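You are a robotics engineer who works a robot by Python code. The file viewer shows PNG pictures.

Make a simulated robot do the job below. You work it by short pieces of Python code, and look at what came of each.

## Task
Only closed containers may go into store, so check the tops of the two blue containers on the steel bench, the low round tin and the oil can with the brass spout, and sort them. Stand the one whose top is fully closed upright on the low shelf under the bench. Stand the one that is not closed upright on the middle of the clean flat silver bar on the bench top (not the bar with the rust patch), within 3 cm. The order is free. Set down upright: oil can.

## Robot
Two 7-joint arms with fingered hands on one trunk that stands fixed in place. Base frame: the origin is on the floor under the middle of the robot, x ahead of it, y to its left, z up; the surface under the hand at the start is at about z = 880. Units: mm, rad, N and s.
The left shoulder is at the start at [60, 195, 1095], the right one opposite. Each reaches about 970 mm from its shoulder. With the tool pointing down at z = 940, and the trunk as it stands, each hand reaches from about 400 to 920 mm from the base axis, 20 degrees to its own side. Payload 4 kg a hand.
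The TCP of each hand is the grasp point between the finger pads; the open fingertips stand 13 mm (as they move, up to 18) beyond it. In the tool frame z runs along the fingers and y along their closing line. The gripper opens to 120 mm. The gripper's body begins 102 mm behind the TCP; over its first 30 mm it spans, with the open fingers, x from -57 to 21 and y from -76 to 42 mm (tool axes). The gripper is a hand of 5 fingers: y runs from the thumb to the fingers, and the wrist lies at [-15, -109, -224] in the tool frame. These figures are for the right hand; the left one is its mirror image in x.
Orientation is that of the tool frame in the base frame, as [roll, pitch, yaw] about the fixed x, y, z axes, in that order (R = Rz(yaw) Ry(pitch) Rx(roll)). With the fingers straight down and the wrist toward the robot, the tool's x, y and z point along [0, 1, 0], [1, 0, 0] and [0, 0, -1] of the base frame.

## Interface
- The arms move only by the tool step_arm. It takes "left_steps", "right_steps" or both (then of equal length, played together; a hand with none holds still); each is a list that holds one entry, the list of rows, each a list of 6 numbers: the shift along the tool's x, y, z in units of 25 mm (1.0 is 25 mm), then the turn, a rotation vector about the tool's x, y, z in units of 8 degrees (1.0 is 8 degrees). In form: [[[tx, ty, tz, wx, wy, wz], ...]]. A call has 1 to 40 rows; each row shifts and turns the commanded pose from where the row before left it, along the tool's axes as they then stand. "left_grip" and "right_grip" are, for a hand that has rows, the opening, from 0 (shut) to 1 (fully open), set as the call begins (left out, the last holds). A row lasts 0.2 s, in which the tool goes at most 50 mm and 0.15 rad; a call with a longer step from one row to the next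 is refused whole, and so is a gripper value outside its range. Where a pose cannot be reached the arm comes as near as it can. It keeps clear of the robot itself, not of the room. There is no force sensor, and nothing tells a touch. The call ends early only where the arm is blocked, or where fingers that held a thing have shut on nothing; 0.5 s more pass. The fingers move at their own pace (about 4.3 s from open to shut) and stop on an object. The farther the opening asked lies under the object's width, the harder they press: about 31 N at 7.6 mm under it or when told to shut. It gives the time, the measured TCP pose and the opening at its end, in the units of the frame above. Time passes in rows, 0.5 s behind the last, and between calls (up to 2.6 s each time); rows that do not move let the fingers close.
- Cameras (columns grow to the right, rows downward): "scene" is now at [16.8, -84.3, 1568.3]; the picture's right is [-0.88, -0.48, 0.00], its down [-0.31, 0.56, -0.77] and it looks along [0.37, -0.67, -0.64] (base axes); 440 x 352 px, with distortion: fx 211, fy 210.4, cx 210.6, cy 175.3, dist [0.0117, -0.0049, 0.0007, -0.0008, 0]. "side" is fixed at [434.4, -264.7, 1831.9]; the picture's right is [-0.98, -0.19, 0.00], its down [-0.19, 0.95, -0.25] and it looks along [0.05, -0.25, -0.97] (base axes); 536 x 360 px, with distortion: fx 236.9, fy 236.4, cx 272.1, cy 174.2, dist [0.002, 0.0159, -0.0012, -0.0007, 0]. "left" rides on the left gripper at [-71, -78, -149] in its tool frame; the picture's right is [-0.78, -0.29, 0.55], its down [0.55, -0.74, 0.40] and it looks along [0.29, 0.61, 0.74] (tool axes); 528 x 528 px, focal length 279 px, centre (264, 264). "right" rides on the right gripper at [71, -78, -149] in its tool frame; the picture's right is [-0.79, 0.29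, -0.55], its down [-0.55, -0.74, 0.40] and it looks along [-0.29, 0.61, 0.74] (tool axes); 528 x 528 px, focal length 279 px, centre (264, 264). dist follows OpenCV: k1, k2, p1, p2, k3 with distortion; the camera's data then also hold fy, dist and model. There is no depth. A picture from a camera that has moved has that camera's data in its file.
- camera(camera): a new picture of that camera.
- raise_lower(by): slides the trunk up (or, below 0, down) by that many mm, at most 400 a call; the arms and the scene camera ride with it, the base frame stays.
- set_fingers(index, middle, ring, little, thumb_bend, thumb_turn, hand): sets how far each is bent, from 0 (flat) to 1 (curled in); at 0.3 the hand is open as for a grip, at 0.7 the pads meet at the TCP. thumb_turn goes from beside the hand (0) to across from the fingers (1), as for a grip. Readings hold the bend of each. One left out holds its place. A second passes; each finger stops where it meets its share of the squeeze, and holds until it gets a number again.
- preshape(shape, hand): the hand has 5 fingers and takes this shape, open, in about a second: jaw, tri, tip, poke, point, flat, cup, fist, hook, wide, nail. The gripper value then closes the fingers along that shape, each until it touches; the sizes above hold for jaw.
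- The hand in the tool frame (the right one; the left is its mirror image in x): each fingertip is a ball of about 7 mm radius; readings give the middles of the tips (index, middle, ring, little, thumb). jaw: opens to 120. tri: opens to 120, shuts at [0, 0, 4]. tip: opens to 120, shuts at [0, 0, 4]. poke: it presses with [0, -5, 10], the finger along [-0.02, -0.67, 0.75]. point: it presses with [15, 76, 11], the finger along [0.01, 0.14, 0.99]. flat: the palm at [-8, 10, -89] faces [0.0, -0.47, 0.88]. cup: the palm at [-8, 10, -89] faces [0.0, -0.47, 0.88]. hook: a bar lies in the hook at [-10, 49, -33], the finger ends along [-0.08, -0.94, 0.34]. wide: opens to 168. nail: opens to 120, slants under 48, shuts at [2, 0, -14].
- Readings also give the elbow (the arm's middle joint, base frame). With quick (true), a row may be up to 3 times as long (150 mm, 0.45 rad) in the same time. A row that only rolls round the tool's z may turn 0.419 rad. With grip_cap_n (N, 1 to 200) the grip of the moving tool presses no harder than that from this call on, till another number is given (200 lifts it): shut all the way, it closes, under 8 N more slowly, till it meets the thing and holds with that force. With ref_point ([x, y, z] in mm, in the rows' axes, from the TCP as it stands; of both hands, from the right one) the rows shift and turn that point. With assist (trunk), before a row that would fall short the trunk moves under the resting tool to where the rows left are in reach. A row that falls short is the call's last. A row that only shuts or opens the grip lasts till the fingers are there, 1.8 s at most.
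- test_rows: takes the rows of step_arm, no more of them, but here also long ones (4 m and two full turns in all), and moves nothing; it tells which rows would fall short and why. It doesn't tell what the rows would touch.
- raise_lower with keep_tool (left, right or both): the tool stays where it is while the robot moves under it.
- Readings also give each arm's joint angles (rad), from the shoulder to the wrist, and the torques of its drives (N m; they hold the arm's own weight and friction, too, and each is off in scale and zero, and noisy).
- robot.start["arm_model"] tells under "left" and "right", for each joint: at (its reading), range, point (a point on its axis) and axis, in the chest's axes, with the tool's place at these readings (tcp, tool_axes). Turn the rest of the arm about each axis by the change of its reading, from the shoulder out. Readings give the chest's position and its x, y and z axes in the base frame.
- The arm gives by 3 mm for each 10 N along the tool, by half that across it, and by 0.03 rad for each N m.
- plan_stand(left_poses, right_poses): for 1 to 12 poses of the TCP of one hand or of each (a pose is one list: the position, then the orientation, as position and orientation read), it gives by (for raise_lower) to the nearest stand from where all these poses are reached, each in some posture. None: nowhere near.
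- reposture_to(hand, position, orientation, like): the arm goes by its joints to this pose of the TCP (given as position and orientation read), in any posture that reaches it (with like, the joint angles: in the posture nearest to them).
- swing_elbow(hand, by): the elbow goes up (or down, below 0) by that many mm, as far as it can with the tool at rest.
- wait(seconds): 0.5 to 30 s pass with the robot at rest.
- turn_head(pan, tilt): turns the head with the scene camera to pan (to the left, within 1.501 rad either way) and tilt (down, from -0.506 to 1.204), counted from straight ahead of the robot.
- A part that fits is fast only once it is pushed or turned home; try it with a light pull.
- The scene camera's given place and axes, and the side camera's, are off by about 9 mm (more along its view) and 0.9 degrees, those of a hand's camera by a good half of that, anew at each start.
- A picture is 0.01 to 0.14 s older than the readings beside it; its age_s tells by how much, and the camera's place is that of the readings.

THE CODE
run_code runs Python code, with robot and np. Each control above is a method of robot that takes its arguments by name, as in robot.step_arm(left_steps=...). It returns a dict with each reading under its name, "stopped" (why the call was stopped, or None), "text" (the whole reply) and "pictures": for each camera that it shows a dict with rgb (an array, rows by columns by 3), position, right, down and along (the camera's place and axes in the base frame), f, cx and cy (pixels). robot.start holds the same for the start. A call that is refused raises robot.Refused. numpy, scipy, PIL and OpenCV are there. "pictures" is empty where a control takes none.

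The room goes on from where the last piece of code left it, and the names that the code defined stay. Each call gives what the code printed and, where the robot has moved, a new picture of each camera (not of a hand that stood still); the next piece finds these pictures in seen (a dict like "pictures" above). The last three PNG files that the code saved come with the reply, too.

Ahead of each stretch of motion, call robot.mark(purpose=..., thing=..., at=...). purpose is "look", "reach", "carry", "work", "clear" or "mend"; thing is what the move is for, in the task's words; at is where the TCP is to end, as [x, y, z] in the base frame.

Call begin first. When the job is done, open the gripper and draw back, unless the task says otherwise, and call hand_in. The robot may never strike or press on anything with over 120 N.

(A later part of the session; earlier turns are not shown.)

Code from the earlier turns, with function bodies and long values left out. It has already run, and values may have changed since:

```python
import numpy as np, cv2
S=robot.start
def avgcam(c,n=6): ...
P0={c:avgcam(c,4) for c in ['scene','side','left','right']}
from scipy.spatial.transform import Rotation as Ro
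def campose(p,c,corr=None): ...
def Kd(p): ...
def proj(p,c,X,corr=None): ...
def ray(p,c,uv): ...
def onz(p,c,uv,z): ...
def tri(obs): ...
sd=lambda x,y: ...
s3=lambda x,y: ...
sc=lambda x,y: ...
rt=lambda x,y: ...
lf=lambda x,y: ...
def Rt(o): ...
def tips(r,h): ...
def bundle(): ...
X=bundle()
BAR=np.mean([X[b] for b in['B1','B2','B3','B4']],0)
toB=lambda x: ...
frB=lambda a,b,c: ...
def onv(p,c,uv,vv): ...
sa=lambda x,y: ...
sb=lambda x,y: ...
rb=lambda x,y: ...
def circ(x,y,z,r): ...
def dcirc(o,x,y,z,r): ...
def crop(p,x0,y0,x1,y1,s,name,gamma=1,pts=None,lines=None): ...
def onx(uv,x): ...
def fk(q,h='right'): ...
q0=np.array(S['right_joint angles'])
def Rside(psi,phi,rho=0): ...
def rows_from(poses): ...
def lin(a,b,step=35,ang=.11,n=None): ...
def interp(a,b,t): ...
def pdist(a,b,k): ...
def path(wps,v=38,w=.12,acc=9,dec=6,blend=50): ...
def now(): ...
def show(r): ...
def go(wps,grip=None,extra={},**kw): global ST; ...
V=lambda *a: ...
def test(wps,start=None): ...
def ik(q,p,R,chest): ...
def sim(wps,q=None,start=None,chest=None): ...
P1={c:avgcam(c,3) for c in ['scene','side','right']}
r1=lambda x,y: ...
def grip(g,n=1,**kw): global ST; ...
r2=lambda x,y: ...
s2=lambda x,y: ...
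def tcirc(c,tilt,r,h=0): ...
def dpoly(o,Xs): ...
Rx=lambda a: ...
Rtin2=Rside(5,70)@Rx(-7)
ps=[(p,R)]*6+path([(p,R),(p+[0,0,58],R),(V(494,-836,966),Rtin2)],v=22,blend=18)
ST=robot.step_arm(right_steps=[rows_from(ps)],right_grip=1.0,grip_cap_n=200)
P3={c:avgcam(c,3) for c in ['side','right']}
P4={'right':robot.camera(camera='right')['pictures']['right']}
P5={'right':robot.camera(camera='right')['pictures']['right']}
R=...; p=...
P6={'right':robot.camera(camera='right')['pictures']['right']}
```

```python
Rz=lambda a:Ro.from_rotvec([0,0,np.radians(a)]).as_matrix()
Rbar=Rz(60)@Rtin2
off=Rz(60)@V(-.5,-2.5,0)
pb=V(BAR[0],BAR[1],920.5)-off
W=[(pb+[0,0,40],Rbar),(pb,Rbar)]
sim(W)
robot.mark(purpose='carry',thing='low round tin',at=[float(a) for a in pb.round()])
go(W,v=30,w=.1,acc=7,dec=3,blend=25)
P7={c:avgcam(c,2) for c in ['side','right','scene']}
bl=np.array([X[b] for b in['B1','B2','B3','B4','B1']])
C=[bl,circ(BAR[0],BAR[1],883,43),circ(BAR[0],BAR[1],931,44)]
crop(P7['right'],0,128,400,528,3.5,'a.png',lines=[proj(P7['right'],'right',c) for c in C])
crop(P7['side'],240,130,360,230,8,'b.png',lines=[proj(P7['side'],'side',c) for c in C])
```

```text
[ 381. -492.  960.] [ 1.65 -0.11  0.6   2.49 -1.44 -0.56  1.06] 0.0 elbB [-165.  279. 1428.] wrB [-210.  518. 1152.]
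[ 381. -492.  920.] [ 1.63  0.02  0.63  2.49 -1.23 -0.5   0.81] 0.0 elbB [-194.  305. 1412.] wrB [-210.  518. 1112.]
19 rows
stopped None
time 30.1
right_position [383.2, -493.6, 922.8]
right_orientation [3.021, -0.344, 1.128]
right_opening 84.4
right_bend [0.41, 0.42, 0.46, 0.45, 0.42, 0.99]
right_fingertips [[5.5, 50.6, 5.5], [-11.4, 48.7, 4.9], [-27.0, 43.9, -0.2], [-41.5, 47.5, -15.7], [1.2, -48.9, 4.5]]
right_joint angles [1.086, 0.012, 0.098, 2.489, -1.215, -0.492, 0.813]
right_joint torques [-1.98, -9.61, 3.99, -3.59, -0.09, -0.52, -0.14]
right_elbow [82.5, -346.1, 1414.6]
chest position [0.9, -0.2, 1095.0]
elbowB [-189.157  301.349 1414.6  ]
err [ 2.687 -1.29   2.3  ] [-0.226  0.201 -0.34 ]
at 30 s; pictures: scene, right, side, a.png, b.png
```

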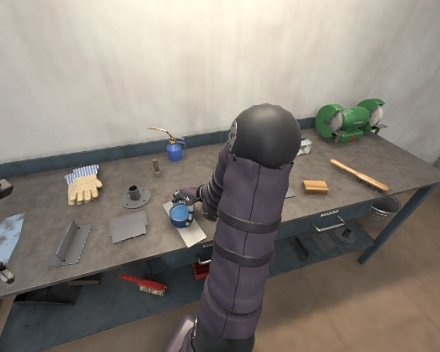

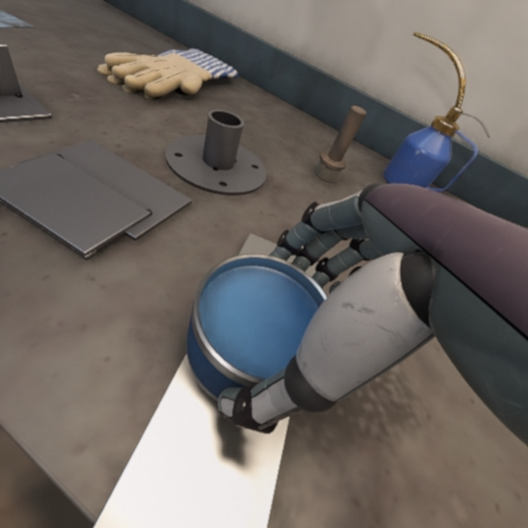

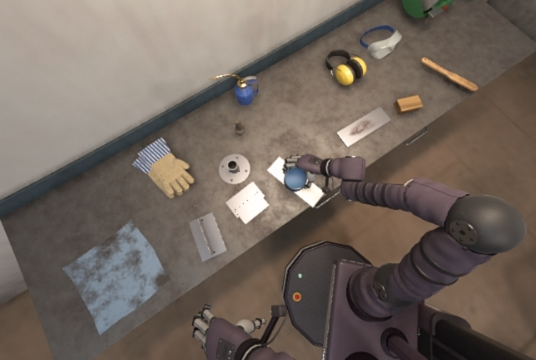

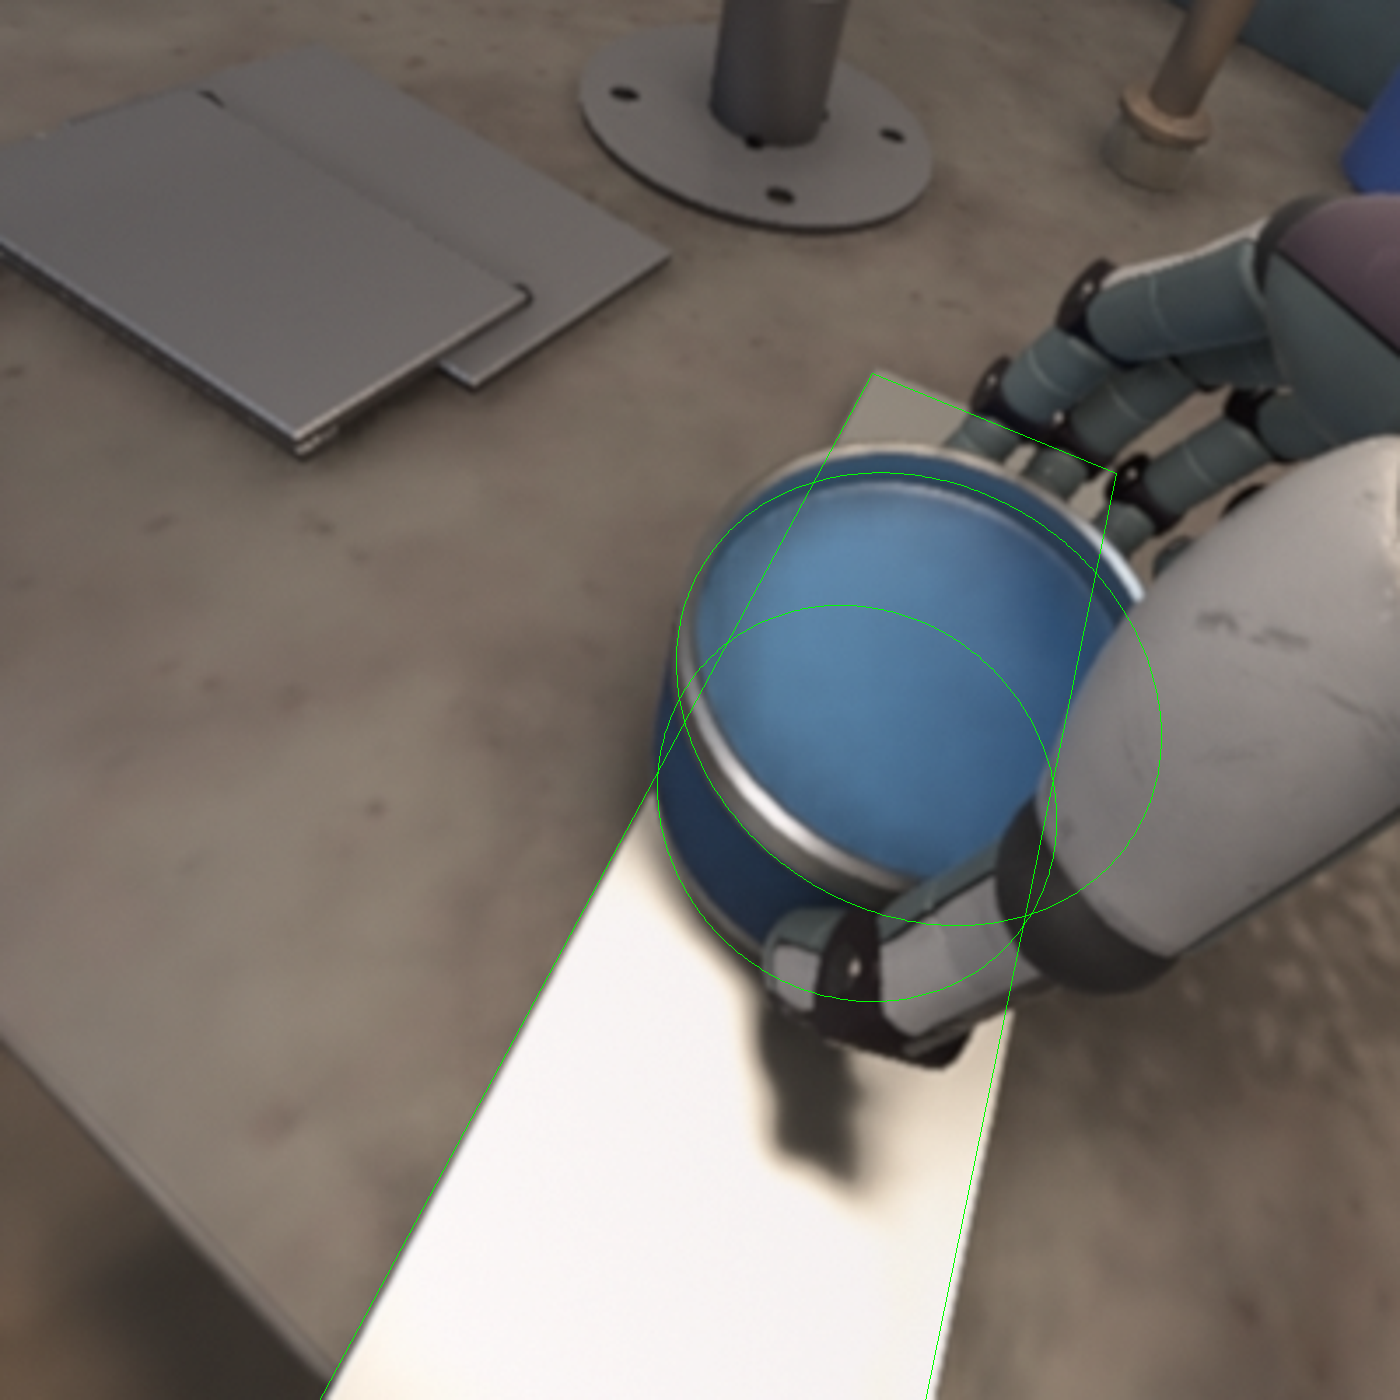

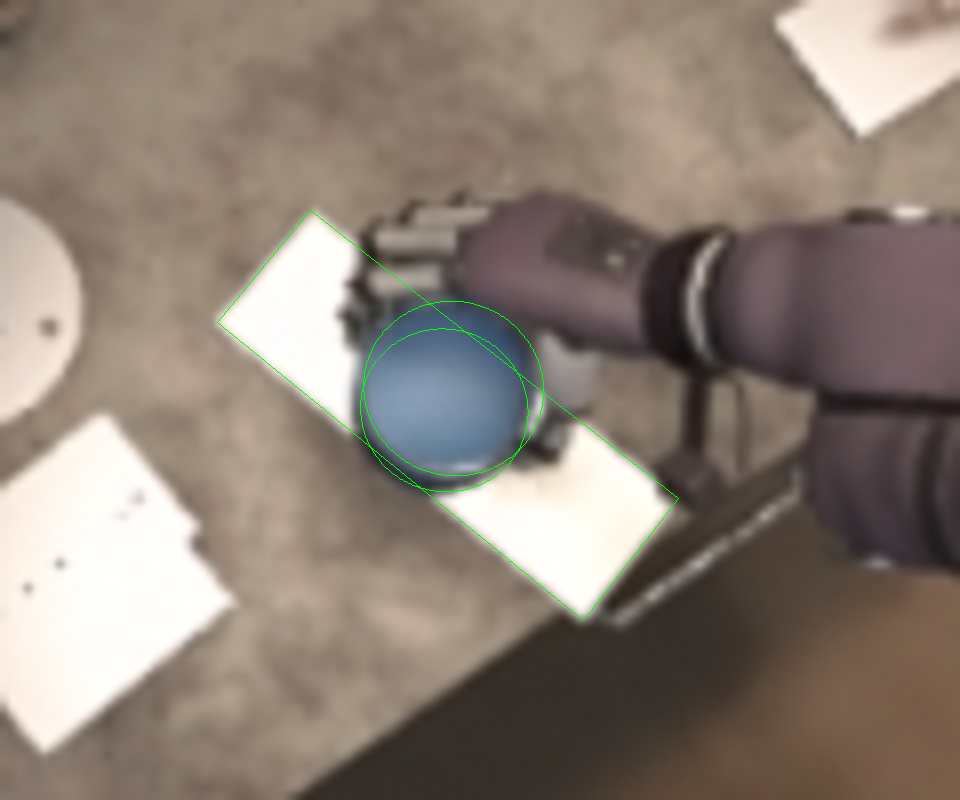

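```python
p,R=now()
go([(p+[-1.5,1,-3.5],R)],v=5)
robot.mark(purpose='clear',thing='low round tin',at=[385,-505,985])
grip(0.97)
CAN=V(667.9,-831.7,950,39)
C=[circ(*CAN),circ(CAN[0],CAN[1],880,CAN[3])]
crop(P6['right'],0,70,200,310,5,'a.png',lines=[proj(P6['right'],'right',c) for c in C])
crop(P5['right'],0,40,200,310,5,'b.png',lines=[proj(P5['right'],'right',c) for c in C])
crop(P7['right'],300,20,510,210,6,'c.png',lines=[proj(P7['right'],'right',c) for c in C])
```

```text
2 rows
stopped None
time 31.1
right_position [382.8, -493.5, 920.4]
right_orientation [3.017, -0.342, 1.127]
right_opening 84.3
right_bend [0.41, 0.42, 0.46, 0.45, 0.42, 0.99]
right_fingertips [[5.6, 51.7, 5.4], [-10.3, 48.0, 4.8], [-27.0, 43.9, -0.2], [-41.5, 47.5, -15.7], [0.4, -48.2, 4.1]]
right_joint angles [1.086, 0.016, 0.096, 2.491, -1.203, -0.496, 0.799]
right_joint torques [-1.07, -7.85, 2.58, -1.63, -0.29, 0.33, -0.38]
right_elbow [82.9, -345.7, 1411.5]
chest position [0.9, -0.1, 1094.9]
elbowB [-188.591  301.354 1411.5  ]
err [ 1.1 -0.9  1.1] [-0.196 -0.146 -0.134]
stopped None
time 32.5
right_position [380.7, -491.2, 916.4]
right_orientation [3.021, -0.343, 1.128]
right_opening 116.1
right_bend [0.31, 0.31, 0.31, 0.32, 0.31, 0.97]
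right_fingertips [[7.1, 65.5, 4.0], [-10.2, 66.0, 5.0], [-26.5, 65.5, 0.1], [-42.8, 67.4, -16.6], [0.5, -66.6, 2.2]]
right_joint angles [1.086, 0.023, 0.096, 2.494, -1.19, -0.496, 0.784]
right_joint torques [-1.97, -10.88, 4.34, -4.62, -0.12, -1.49, 0.0]
right_elbow [83.5, -352.8, 1413.3]
chest position [1.0, -0.4, 1094.9]
elbowB [-193.237  306.756 1413.3  ]
at 33 s; pictures: scene, right, side, a.png, b.png, c.png
```

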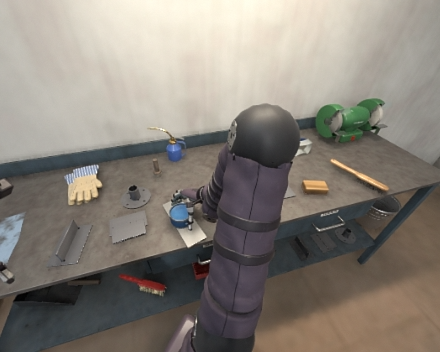

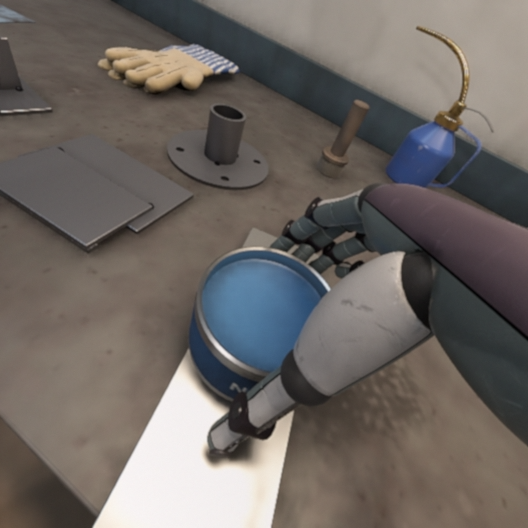

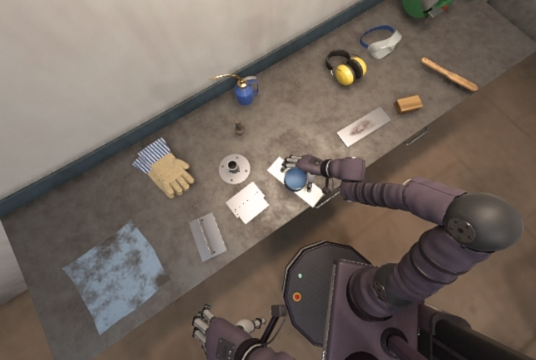

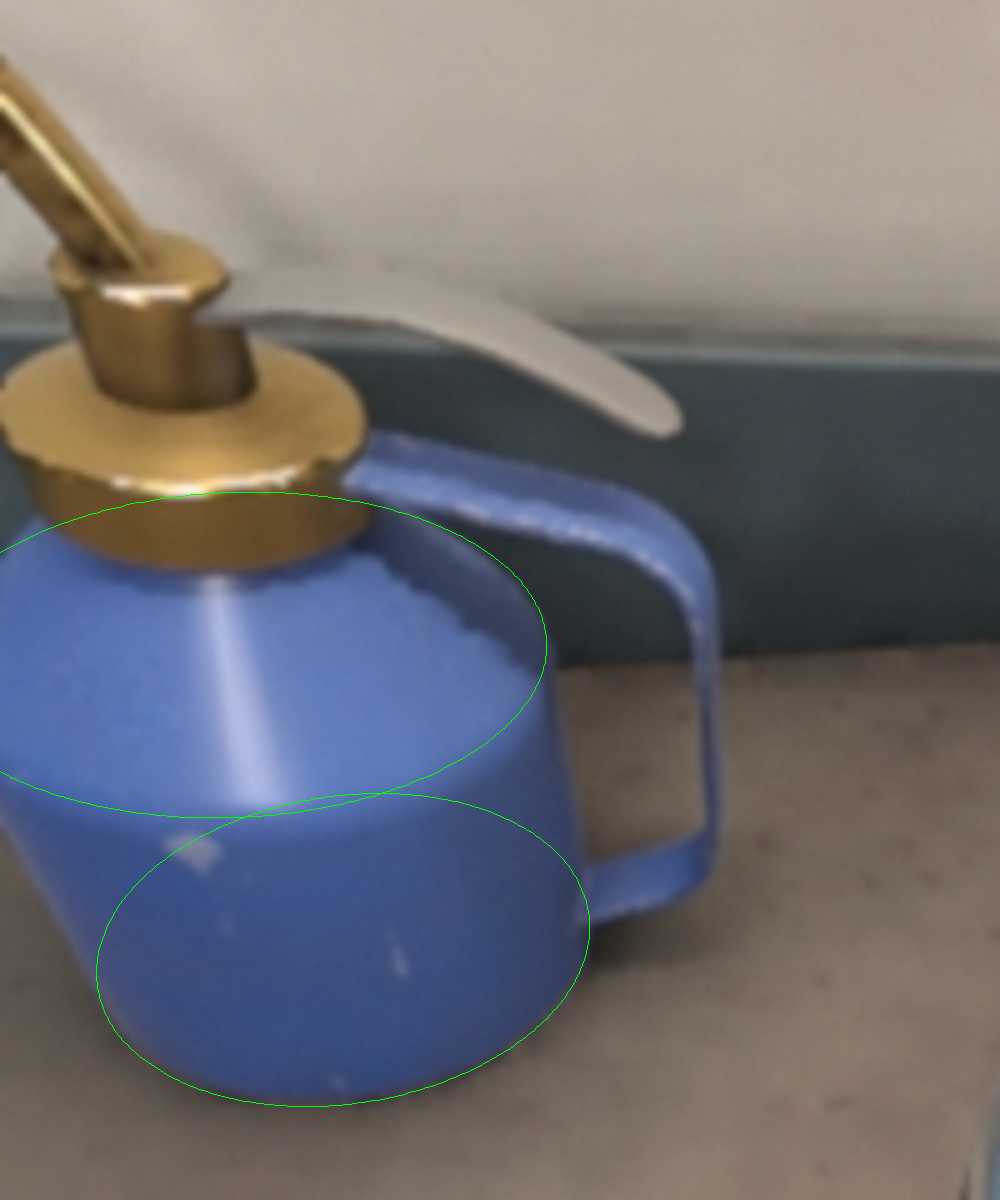

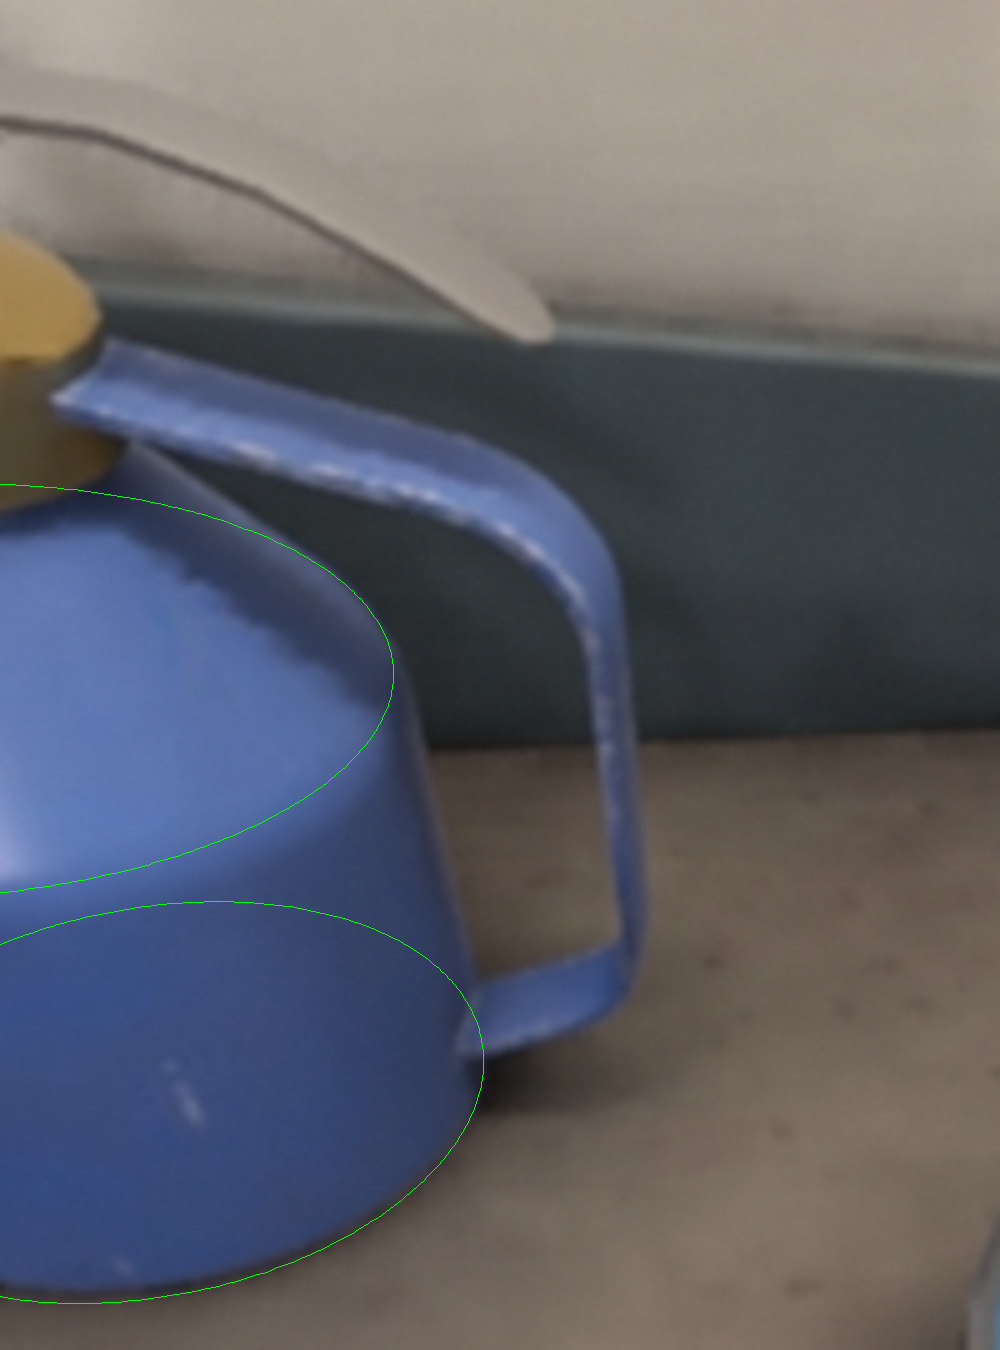

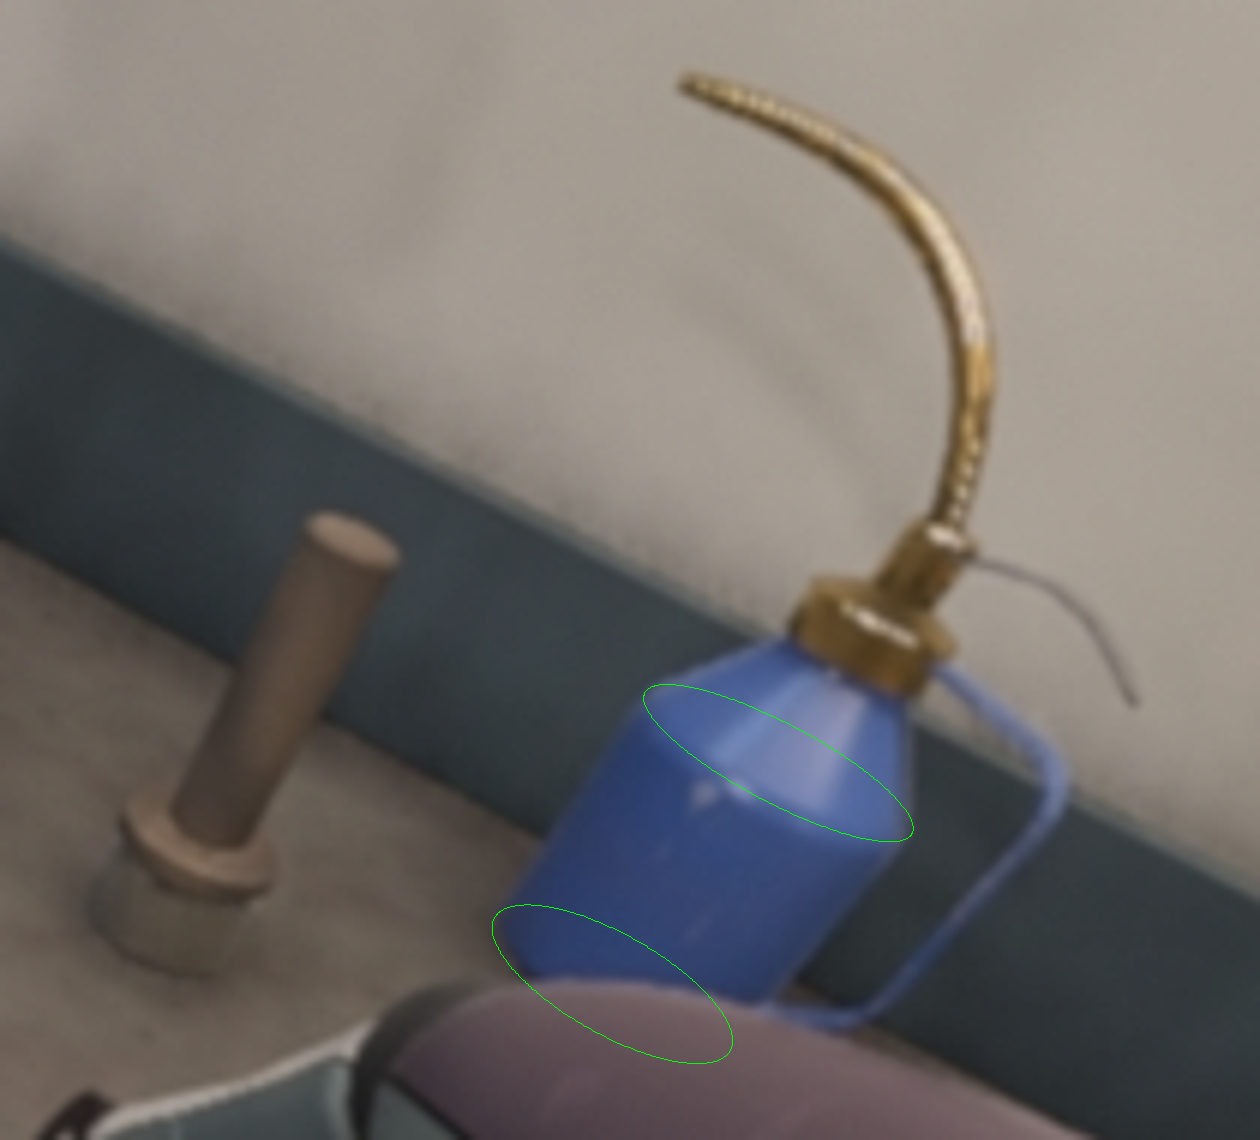

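```python
a6=lambda x,y:(P6['right'],'right',(x/5,70+y/5));a5=lambda x,y:(P5['right'],'right',(x/5,40+y/5));a7=lambda x,y:(P7['right'],'right',(300+x/6,20+y/6))
for n,o in dict(lev=[a6(675,430),a5(545,335),a7(1135,703)],tip=[a7(683,83),sa(113,237),sb(240,260)],bolt=[a7(352,540),sa(338,570),sb(350,695)],cap=[a6(140,265),a7(945,538)],hroot=[a6(360,458),a5(80,370),a7(935,668)],hfoot=[a6(582,895),a5(468,1020)],spot=[a6(195,850),a7(706,793)]).items():
    x=tri(o);d=x[:2]-CAN[:2];print(n,x,np.hypot(*d).round(1),np.degrees(np.arctan2(d[1],d[0])).round(1),[np.linalg.norm(proj(p,c,x)[0]-uv).round(1) for p,c,uv in o])
AZ=np.radians(31);sdir=V(np.cos(AZ),np.sin(AZ),0);ndir=V(-np.sin(AZ),np.cos(AZ),0);C0=V(667.5,-832,880)
def inplane(o):
    a,d=ray(*o);x=a+d*((C0-a)@ndir)/(d@ndir);return ((x-C0)@sdir).round(1),(x[2]-880).round(1)
print([inplane(a7(*q)) for q in [(945,670),(1050,745),(1068,780),(1055,825),(975,915),(885,1015),(850,1030),(770,1012)]])
print([inplane(a6(*q)) for q in [(610,510),(700,570),(716,650),(718,820),(705,860)]])
print([inplane(a7(*q)) for q in [(975,555),(1060,590),(1135,703),(950,530),(975,370),(920,200),(800,125),(683,83)]])
```

```text
lev [ 613.75  -859.684  998.109] 61.0 -152.7 [np.float64(1.2), np.float64(2.4), np.float64(1.0)]
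tip [ 776.088 -775.    1060.895] 122.1 27.7 [np.float64(1.0), np.float64(0.5), np.float64(0.3)]
bolt [ 654.291 -667.325  978.299] 164.9 94.7 [np.float64(0.6), np.float64(0.4), np.float64(0.2)]
cap [ 667.843 -832.339 1007.485] 0.6 -95.1 [np.float64(0.4), np.float64(0.1)]
hroot [ 652.857 -842.502  984.021] 18.5 -144.3 [np.float64(2.1), np.float64(1.8), np.float64(0.7)]
hfoot [ 633.341 -850.956  895.668] 39.6 -150.9 [np.float64(0.5), np.float64(0.6)]
spot [ 647.779 -796.705  945.08 ] 40.4 119.9 [np.float64(1.1), np.float64(0.4)]
[(np.float64(-19.4), np.float64(105.0)), (np.float64(-50.3), np.float64(102.3)), (np.float64(-59.0), np.float64(98.1)), (np.float64(-63.7), np.float64(88.9)), (np.float64(-63.9), np.float64(63.6)), (np.float64(-63.9), np.float64(32.7)), (np.float64(-59.7), np.float64(24.8)), (np.float64(-40.3), np.float64(17.2))]
[(np.float64(-50.5), np.float64(100.2)), (np.float64(-62.6), np.float64(91.1)), (np.float64(-64.4), np.float64(75.5)), (np.float64(-63.4), np.float64(35.6)), (np.float64(-60.8), np.float64(24.6))]
[(np.float64(-8.0), np.float64(127.5)), (np.float64(-28.9), np.float64(129.2)), (np.float64(-58.7), np.float64(117.4)), (np.float64(0.4), np.float64(129.4)), (np.float64(18.1), np.float64(157.3)), (np.float64(51.6), np.float64(179.5)), (np.float64(86.3), np.float64(182.5)), (np.float64(118.0), np.float64(180.6))]
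at 33 s; pictures: none, as the robot has not moved
```

```python
AZ=np.radians(29);sdir=V(np.cos(AZ),np.sin(AZ),0);ndir=V(-np.sin(AZ),np.cos(AZ),0)
def dens(P,n=6): P=np.array(P,float);return np.concatenate([np.linspace(a,b,n) for a,b in zip(P[:-1],P[1:])])
HND=np.array([C0+sdir*r+[0,0,h]+ndir*w for r,h in dens([(-19,105),(-50,103),(-60,99),(-65,89),(-65,33),(-61,24),(-40,17)]) for w in(-7,0,7)])
LEV=np.array([C0+sdir*r+[0,0,h]+ndir*w for r,h in dens([(-8,128),(-29,129),(-61,117)]) for w in(-6,6)])
SPT=np.array([C0+sdir*r+[0,0,h] for r,h in dens([(0,129),(18,157),(52,180),(86,183),(122,181)])])
def segd(P,a,b):
    a=V(*a);b=V(*b);t=np.clip((P-a)@(b-a)/((b-a)@(b-a)),0,1);return np.linalg.norm(P-a-t[:,None]*(b-a),axis=1)
def clear(P,p,R):
    Q=(P-p)@R;o={}
    o['idx']=min(segd(Q,(13,30,-91),(10,53,-40)).min()-10,segd(Q,(10,53,-40),(6,47,5)).min()-9)
    o['mid']=segd(Q,(-8,32,-91),(-10,55,-40)).min()-10
    o['thb']=segd(Q,(3,-20,-107),(2,-33,-75)).min()-23
    d=(Q-V(-8,10,-89))@V(0,-.47,.88);dx=np.maximum(Q[:,0]-24,0);o['palm']=np.hypot(np.maximum(d,0),dx).min()
    return {k:round(float(a),1) for k,a in o.items()}
sh=V(62,-196,1094.5)
for psi in(8,14,18):
  for phi in(14,18,24):
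    R=Rside(psi,phi,-5);p=C0+[0,0,51]-R[:,2]*[1,1,0];w=p+R@V(-15,-109,-224)
    print(psi,phi,clear(HND,p,R),min(clear(LEV,p,R).values()),'wrist',np.linalg.norm(w-sh).round(),w[2].round())
Rcan=Rside(14,18,-5);pc=C0+[-1,0,51];fd=V(np.cos(np.radians(17)),np.sin(np.radians(17)),0)
p,R=now()
W1=[(p+[0,-3,70],R),(V(450,-740,1010),Rside(28,40,-3)),(pc-fd*125+[0,0,22],Rcan),(pc,Rcan)]
Rsh=Rz(-24)@Rcan
W2=[(pc+[0,0,45],Rcan),(frB(-430,390,976),Rsh),(frB(-430,390,740),Rsh),(frB(-430,615,740),Rsh),(frB(-430,615,702),Rsh)]
test(W1+W2);sim(W1+W2)
```

```text
8 14 {'idx': 1.4, 'mid': 6.9, 'thb': 27.3, 'palm': 11.2} 25.7 wrist 684.0 961.0
8 18 {'idx': -0.1, 'mid': 5.8, 'thb': 26.4, 'palm': 10.1} 20.3 wrist 683.0 977.0
8 24 {'idx': -0.9, 'mid': 5.3, 'thb': 25.1, 'palm': 9.0} 11.6 wrist 682.0 1000.0
14 14 {'idx': 6.0, 'mid': 11.0, 'thb': 20.5, 'palm': 11.7} 25.8 wrist 702.0 961.0
14 18 {'idx': 4.1, 'mid': 10.2, 'thb': 19.7, 'palm': 10.7} 20.2 wrist 700.0 977.0
14 24 {'idx': 3.8, 'mid': 9.3, 'thb': 18.4, 'palm': 9.7} 11.6 wrist 698.0 1000.0
18 14 {'idx': 9.0, 'mid': 14.1, 'thb': 16.1, 'palm': 12.5} 26.1 wrist 715.0 961.0
18 18 {'idx': 7.3, 'mid': 13.6, 'thb': 15.4, 'palm': 11.5} 20.3 wrist 712.0 977.0
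18 24 {'idx': 7.1, 'mid': 12.4, 'thb': 14.1, 'palm': 10.5} 11.6 wrist 710.0 1000.0
every row is in reach
right fingertips at the last pose, as now bent (base frame): [[135.0, -805.0, 712.0], [130.0, -805.0, 695.0], [120.0, -806.0, 681.0], [99.0, -805.0, 671.0], [150.0, -675.0, 696.0]]
[ 381. -494.  986.] [ 1.11 -0.14  0.07  2.47 -1.59 -0.5   1.2 ] 0.0 elbB [-177.  254. 1432.] wrB [-210.  518. 1178.]
[ 450. -740. 1010.] [ 1.21  0.37 -0.02  1.73 -1.57 -0.73  1.91] 0.0 elbB [-236.  396. 1338.] wrB [-356.  681. 1138.]
[ 547. -869.  953.] [ 1.21  0.92  0.11  1.08 -1.23 -0.73  1.96] 0.0 elbB [-252.  488. 1170.] wrB [-368.  793.  999.]
[ 666. -832.  931.] [ 1.03  1.1   0.15  0.84 -1.17 -0.54  1.92] 0.0 elbB [-193.  519. 1118.] wrB [-258.  852.  977.]
[ 666. -832.  976.] [ 1.03  1.    0.15  0.91 -1.19 -0.52  1.96] 0.0 elbB [-196.  514. 1153.] wrB [-258.  852. 1022.]
[ -23. -580.  976.] [ 1.98  0.42 -0.45  2.43 -1.47 -1.79  1.43] 0.0 elbB [-333.  293. 1333.] wrB [-467.  148. 1022.]
[ -23. -580.  740.] [ 2.01  1.08 -0.24  2.06 -1.26 -1.83  1.16] 0.0 elbB [-429.  299. 1119.] wrB [-467.  148.  786.]
[ 138. -738.  740.] [ 1.73  0.99 -0.    1.88 -0.89 -1.46  1.29] 0.0 elbB [-380.  386. 1142.] wrB [-467.  373.  786.]
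[ 138. -738.  702.] [ 1.74  1.09  0.01  1.78 -0.89 -1.46  1.28] 0.0 elbB [-384.  386. 1105.] wrB [-467.  373.  748.]
at 33 s; pictures: scene, side
```

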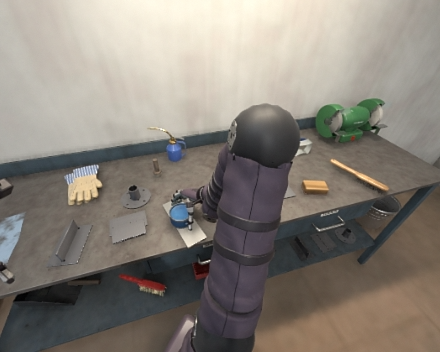

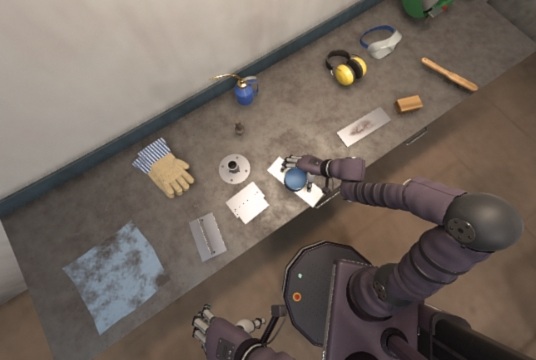

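```python
disc=tri([sc(928,143),s3(1133,587)]);t,R_,pts,ax=fk(q0);ch=np.array(S['chest position'])
d=disc-ch-pts[5];print(d,d@ax[5],np.linalg.norm(d-(d@ax[5])*ax[5]), 'j5 offset',(pts[4]-pts[5])@ax[5])
def skel(q,ch):
    t,R,pts,ax=fk(q);pts=pts+ch;w=pts[5]
    return [pts[[1,2,3,4,5]],np.array([w-ax[5]*50,w+ax[5]*100]),np.array([w-ax[6]*100,w+ax[6]*100])]
P8={c:avgcam(c,2) for c in ['side','scene']}
qn=np.array(ST['right_joint angles']);chn=np.array(ST['chest position'])
crop(P8['side'],260,110,440,250,6,'a.png',gamma=.7,lines=[proj(P8['side'],'side',c) for c in skel(qn,chn)])
crop(P0['side'],290,120,470,260,6,'b.png',gamma=.7,lines=[proj(P0['side'],'side',c) for c in skel(q0,ch)])
crop(P1['side'],260,30,400,150,7,'c.png',gamma=.7,lines=[proj(P1['side'],'side',c) for c in skel(np.array([0.735, 0.784, -0.487, 0.805, 0.258, 0.557, 0.508]),ch)])
q=qn.copy();a=now()
for b in W1+W2:
    for p_,R_ in lin(a,b,20,.06): q,e=ik(q,p_,R_,chn)
    a=b;t,R_,pts,ax=fk(q);print(toB(b[0]).round(),'wr',toB(pts[5]+chn).round(),'ax6',toB(ax[5]),'ax7',toB(ax[6]))
```

```text
[55.687 72.35  39.133] 99.30213878313924 2.4658144711663184 j5 offset 64.90733801868438
[-86. 618. 986.] wr [-210.  518. 1178.] ax6 [ 0.308 -0.817 -0.487] ax7 [ 0.456  0.576 -0.678]
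[-213.  840. 1010.] wr [-356.  681. 1138.] ax6 [ 0.41  -0.642 -0.648] ax7 [ 0.422  0.763 -0.489]
[-237.  999.  953.] wr [-368.  793.  999.] ax6 [ 0.704 -0.394 -0.591] ax7 [ 0.348  0.917 -0.197]
[-127. 1058.  931.] wr [-258.  852.  977.] ax6 [ 0.726 -0.396 -0.562] ax7 [ 0.348  0.917 -0.197]
[-127. 1058.  976.] wr [-258.  852. 1022.] ax6 [ 0.704 -0.394 -0.591] ax7 [ 0.348  0.917 -0.197]
[-430.  390.  976.] wr [-467.  148. 1022.] ax6 [ 0.993  0.033 -0.112] ax7 [-0.055  0.979 -0.197]
[-430.  390.  740.] wr [-467.  148.  786.] ax6 [0.985 0.086 0.152] ax7 [-0.055  0.979 -0.197]
[-430.  615.  740.] wr [-467.  373.  786.] ax6 [0.998 0.06  0.019] ax7 [-0.055  0.979 -0.197]
[-430.  615.  702.] wr [-467.  373.  748.] ax6 [0.998 0.062 0.03 ] ax7 [-0.055  0.979 -0.197]
at 33 s; pictures: a.png, b.png, c.png
```

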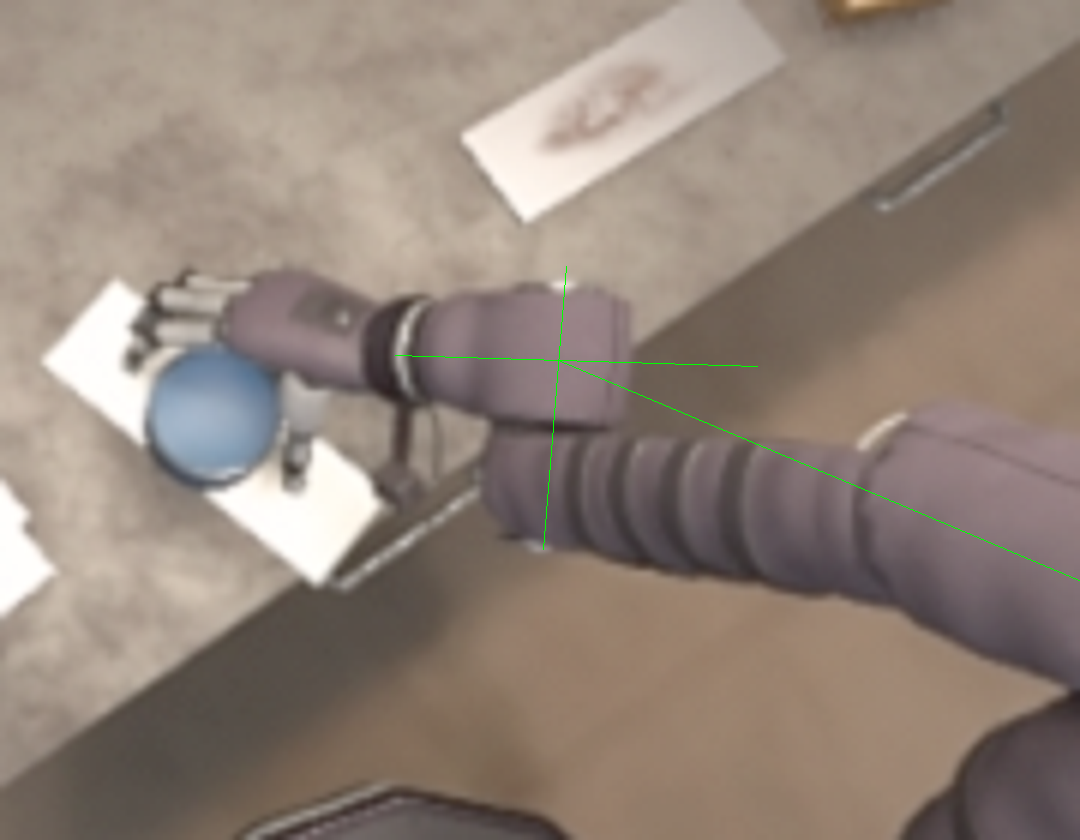

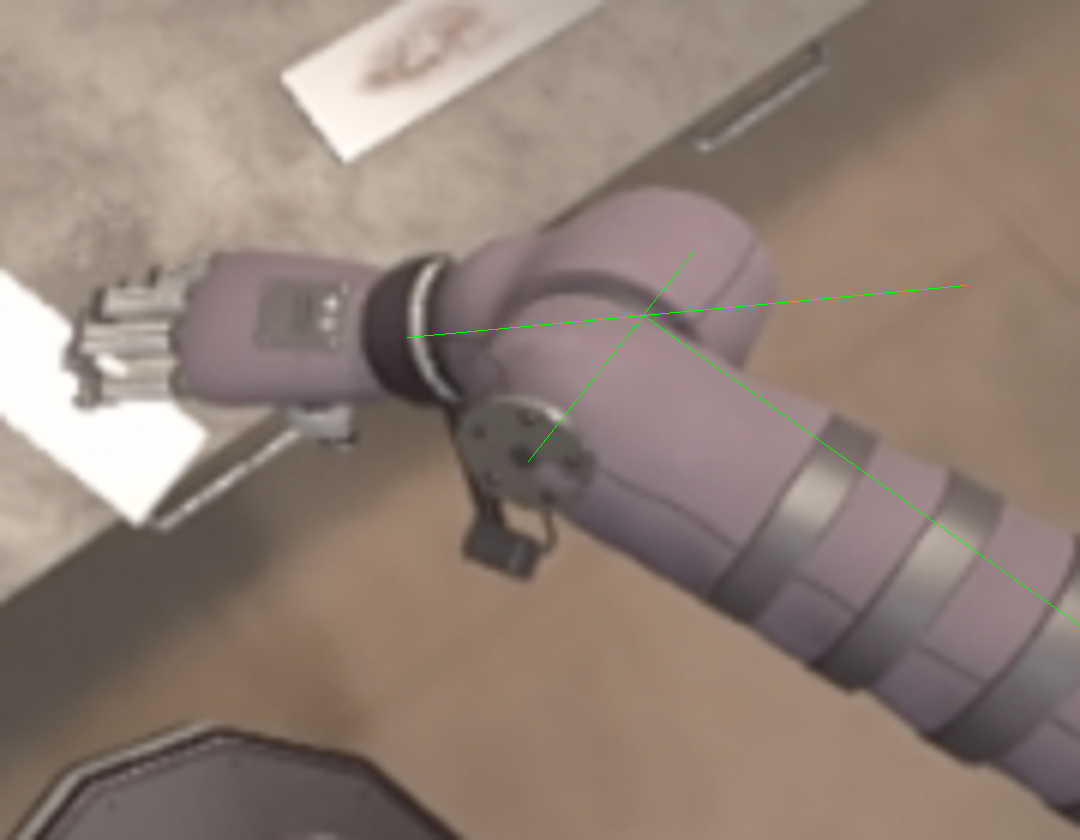

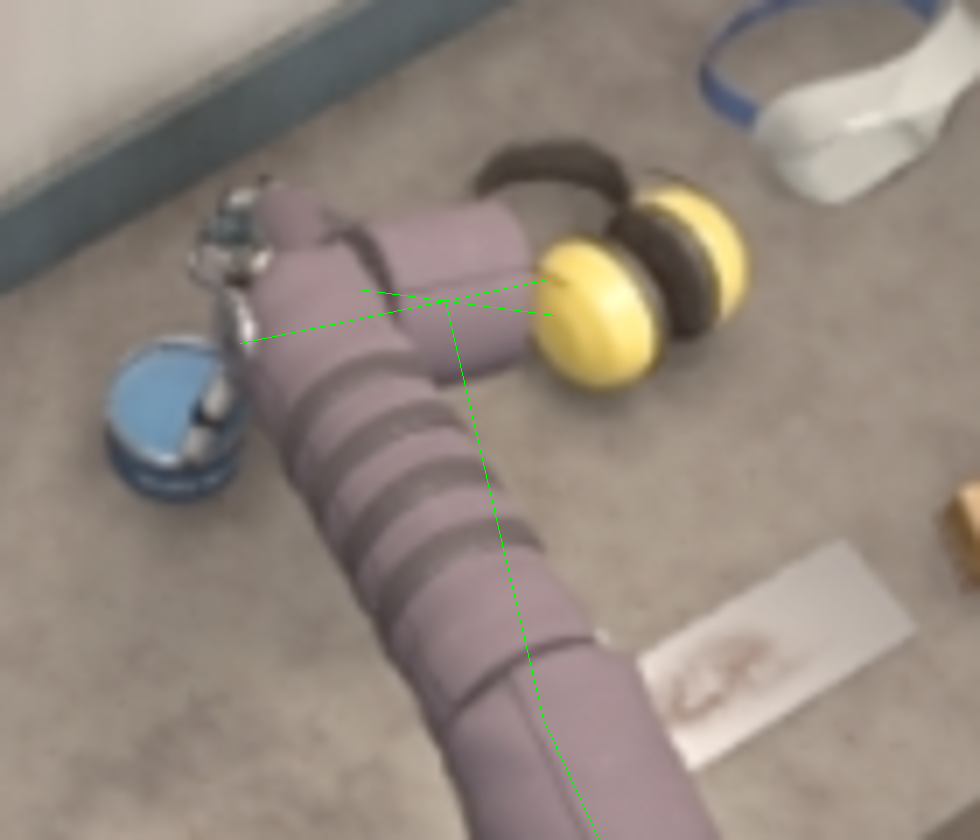

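```python
Rcan=Rside(15,22,-5);pc=C0+[-1,0,51];fd=V(np.cos(np.radians(16)),np.sin(np.radians(16)),0)
p,R=now()
W1=[(p+[1,-2,75],R),(V(450,-760,1005),Rside(28,40,-3)),(pc-fd*110+[0,0,20],Rcan)]
robot.mark(purpose='reach',thing='oil can',at=[float(a) for a in pc.round()])
go(W1,blend=[25,90])
P9={c:avgcam(c,2) for c in ['side','right','scene']}
C=[circ(C0[0],C0[1],950,39.5),circ(C0[0],C0[1],880,39.5),HND[1::3],SPT]
crop(P9['right'],0,0,528,528,2.5,'a.png',lines=[proj(P9['right'],'right',c) for c in C])
crop(P9['side'],200,50,380,230,6,'b.png',lines=[proj(P9['side'],'side',c) for c in [bl,circ(BAR[0],BAR[1],932,44)]])
t,R_,pts,ax=fk(np.array(ST['right_joint angles']));print(pts[5]+ST['chest position'],ax[5])
```

```text
19 rows
stopped None
time 36.8
right_position [561.6, -862.4, 950.0]
right_orientation [2.922, -1.179, 0.501]
right_opening 116.1
right_bend [0.31, 0.31, 0.31, 0.32, 0.31, 0.97]
right_fingertips [[7.1, 65.5, 4.0], [-10.2, 66.0, 5.0], [-26.5, 65.5, 0.1], [-42.8, 67.4, -16.6], [0.5, -66.6, 2.2]]
right_joint angles [1.182, 0.906, 0.101, 1.084, -1.278, -0.679, 1.967]
right_joint torques [-3.63, -20.95, 5.63, -8.24, 0.26, -1.38, -0.13]
right_elbow [179.1, -518.4, 1180.0]
chest position [1.2, -3.0, 1094.8]
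elbowB [-244.422  490.992 1180.   ]
err [ 0.839 -0.08  -1.   ] [-0.097 -0.149  0.182]
[ 323.611 -816.326 1013.094] [ 0.153  0.765 -0.626]
at 37 s; pictures: scene, right, side, a.png, b.png
```

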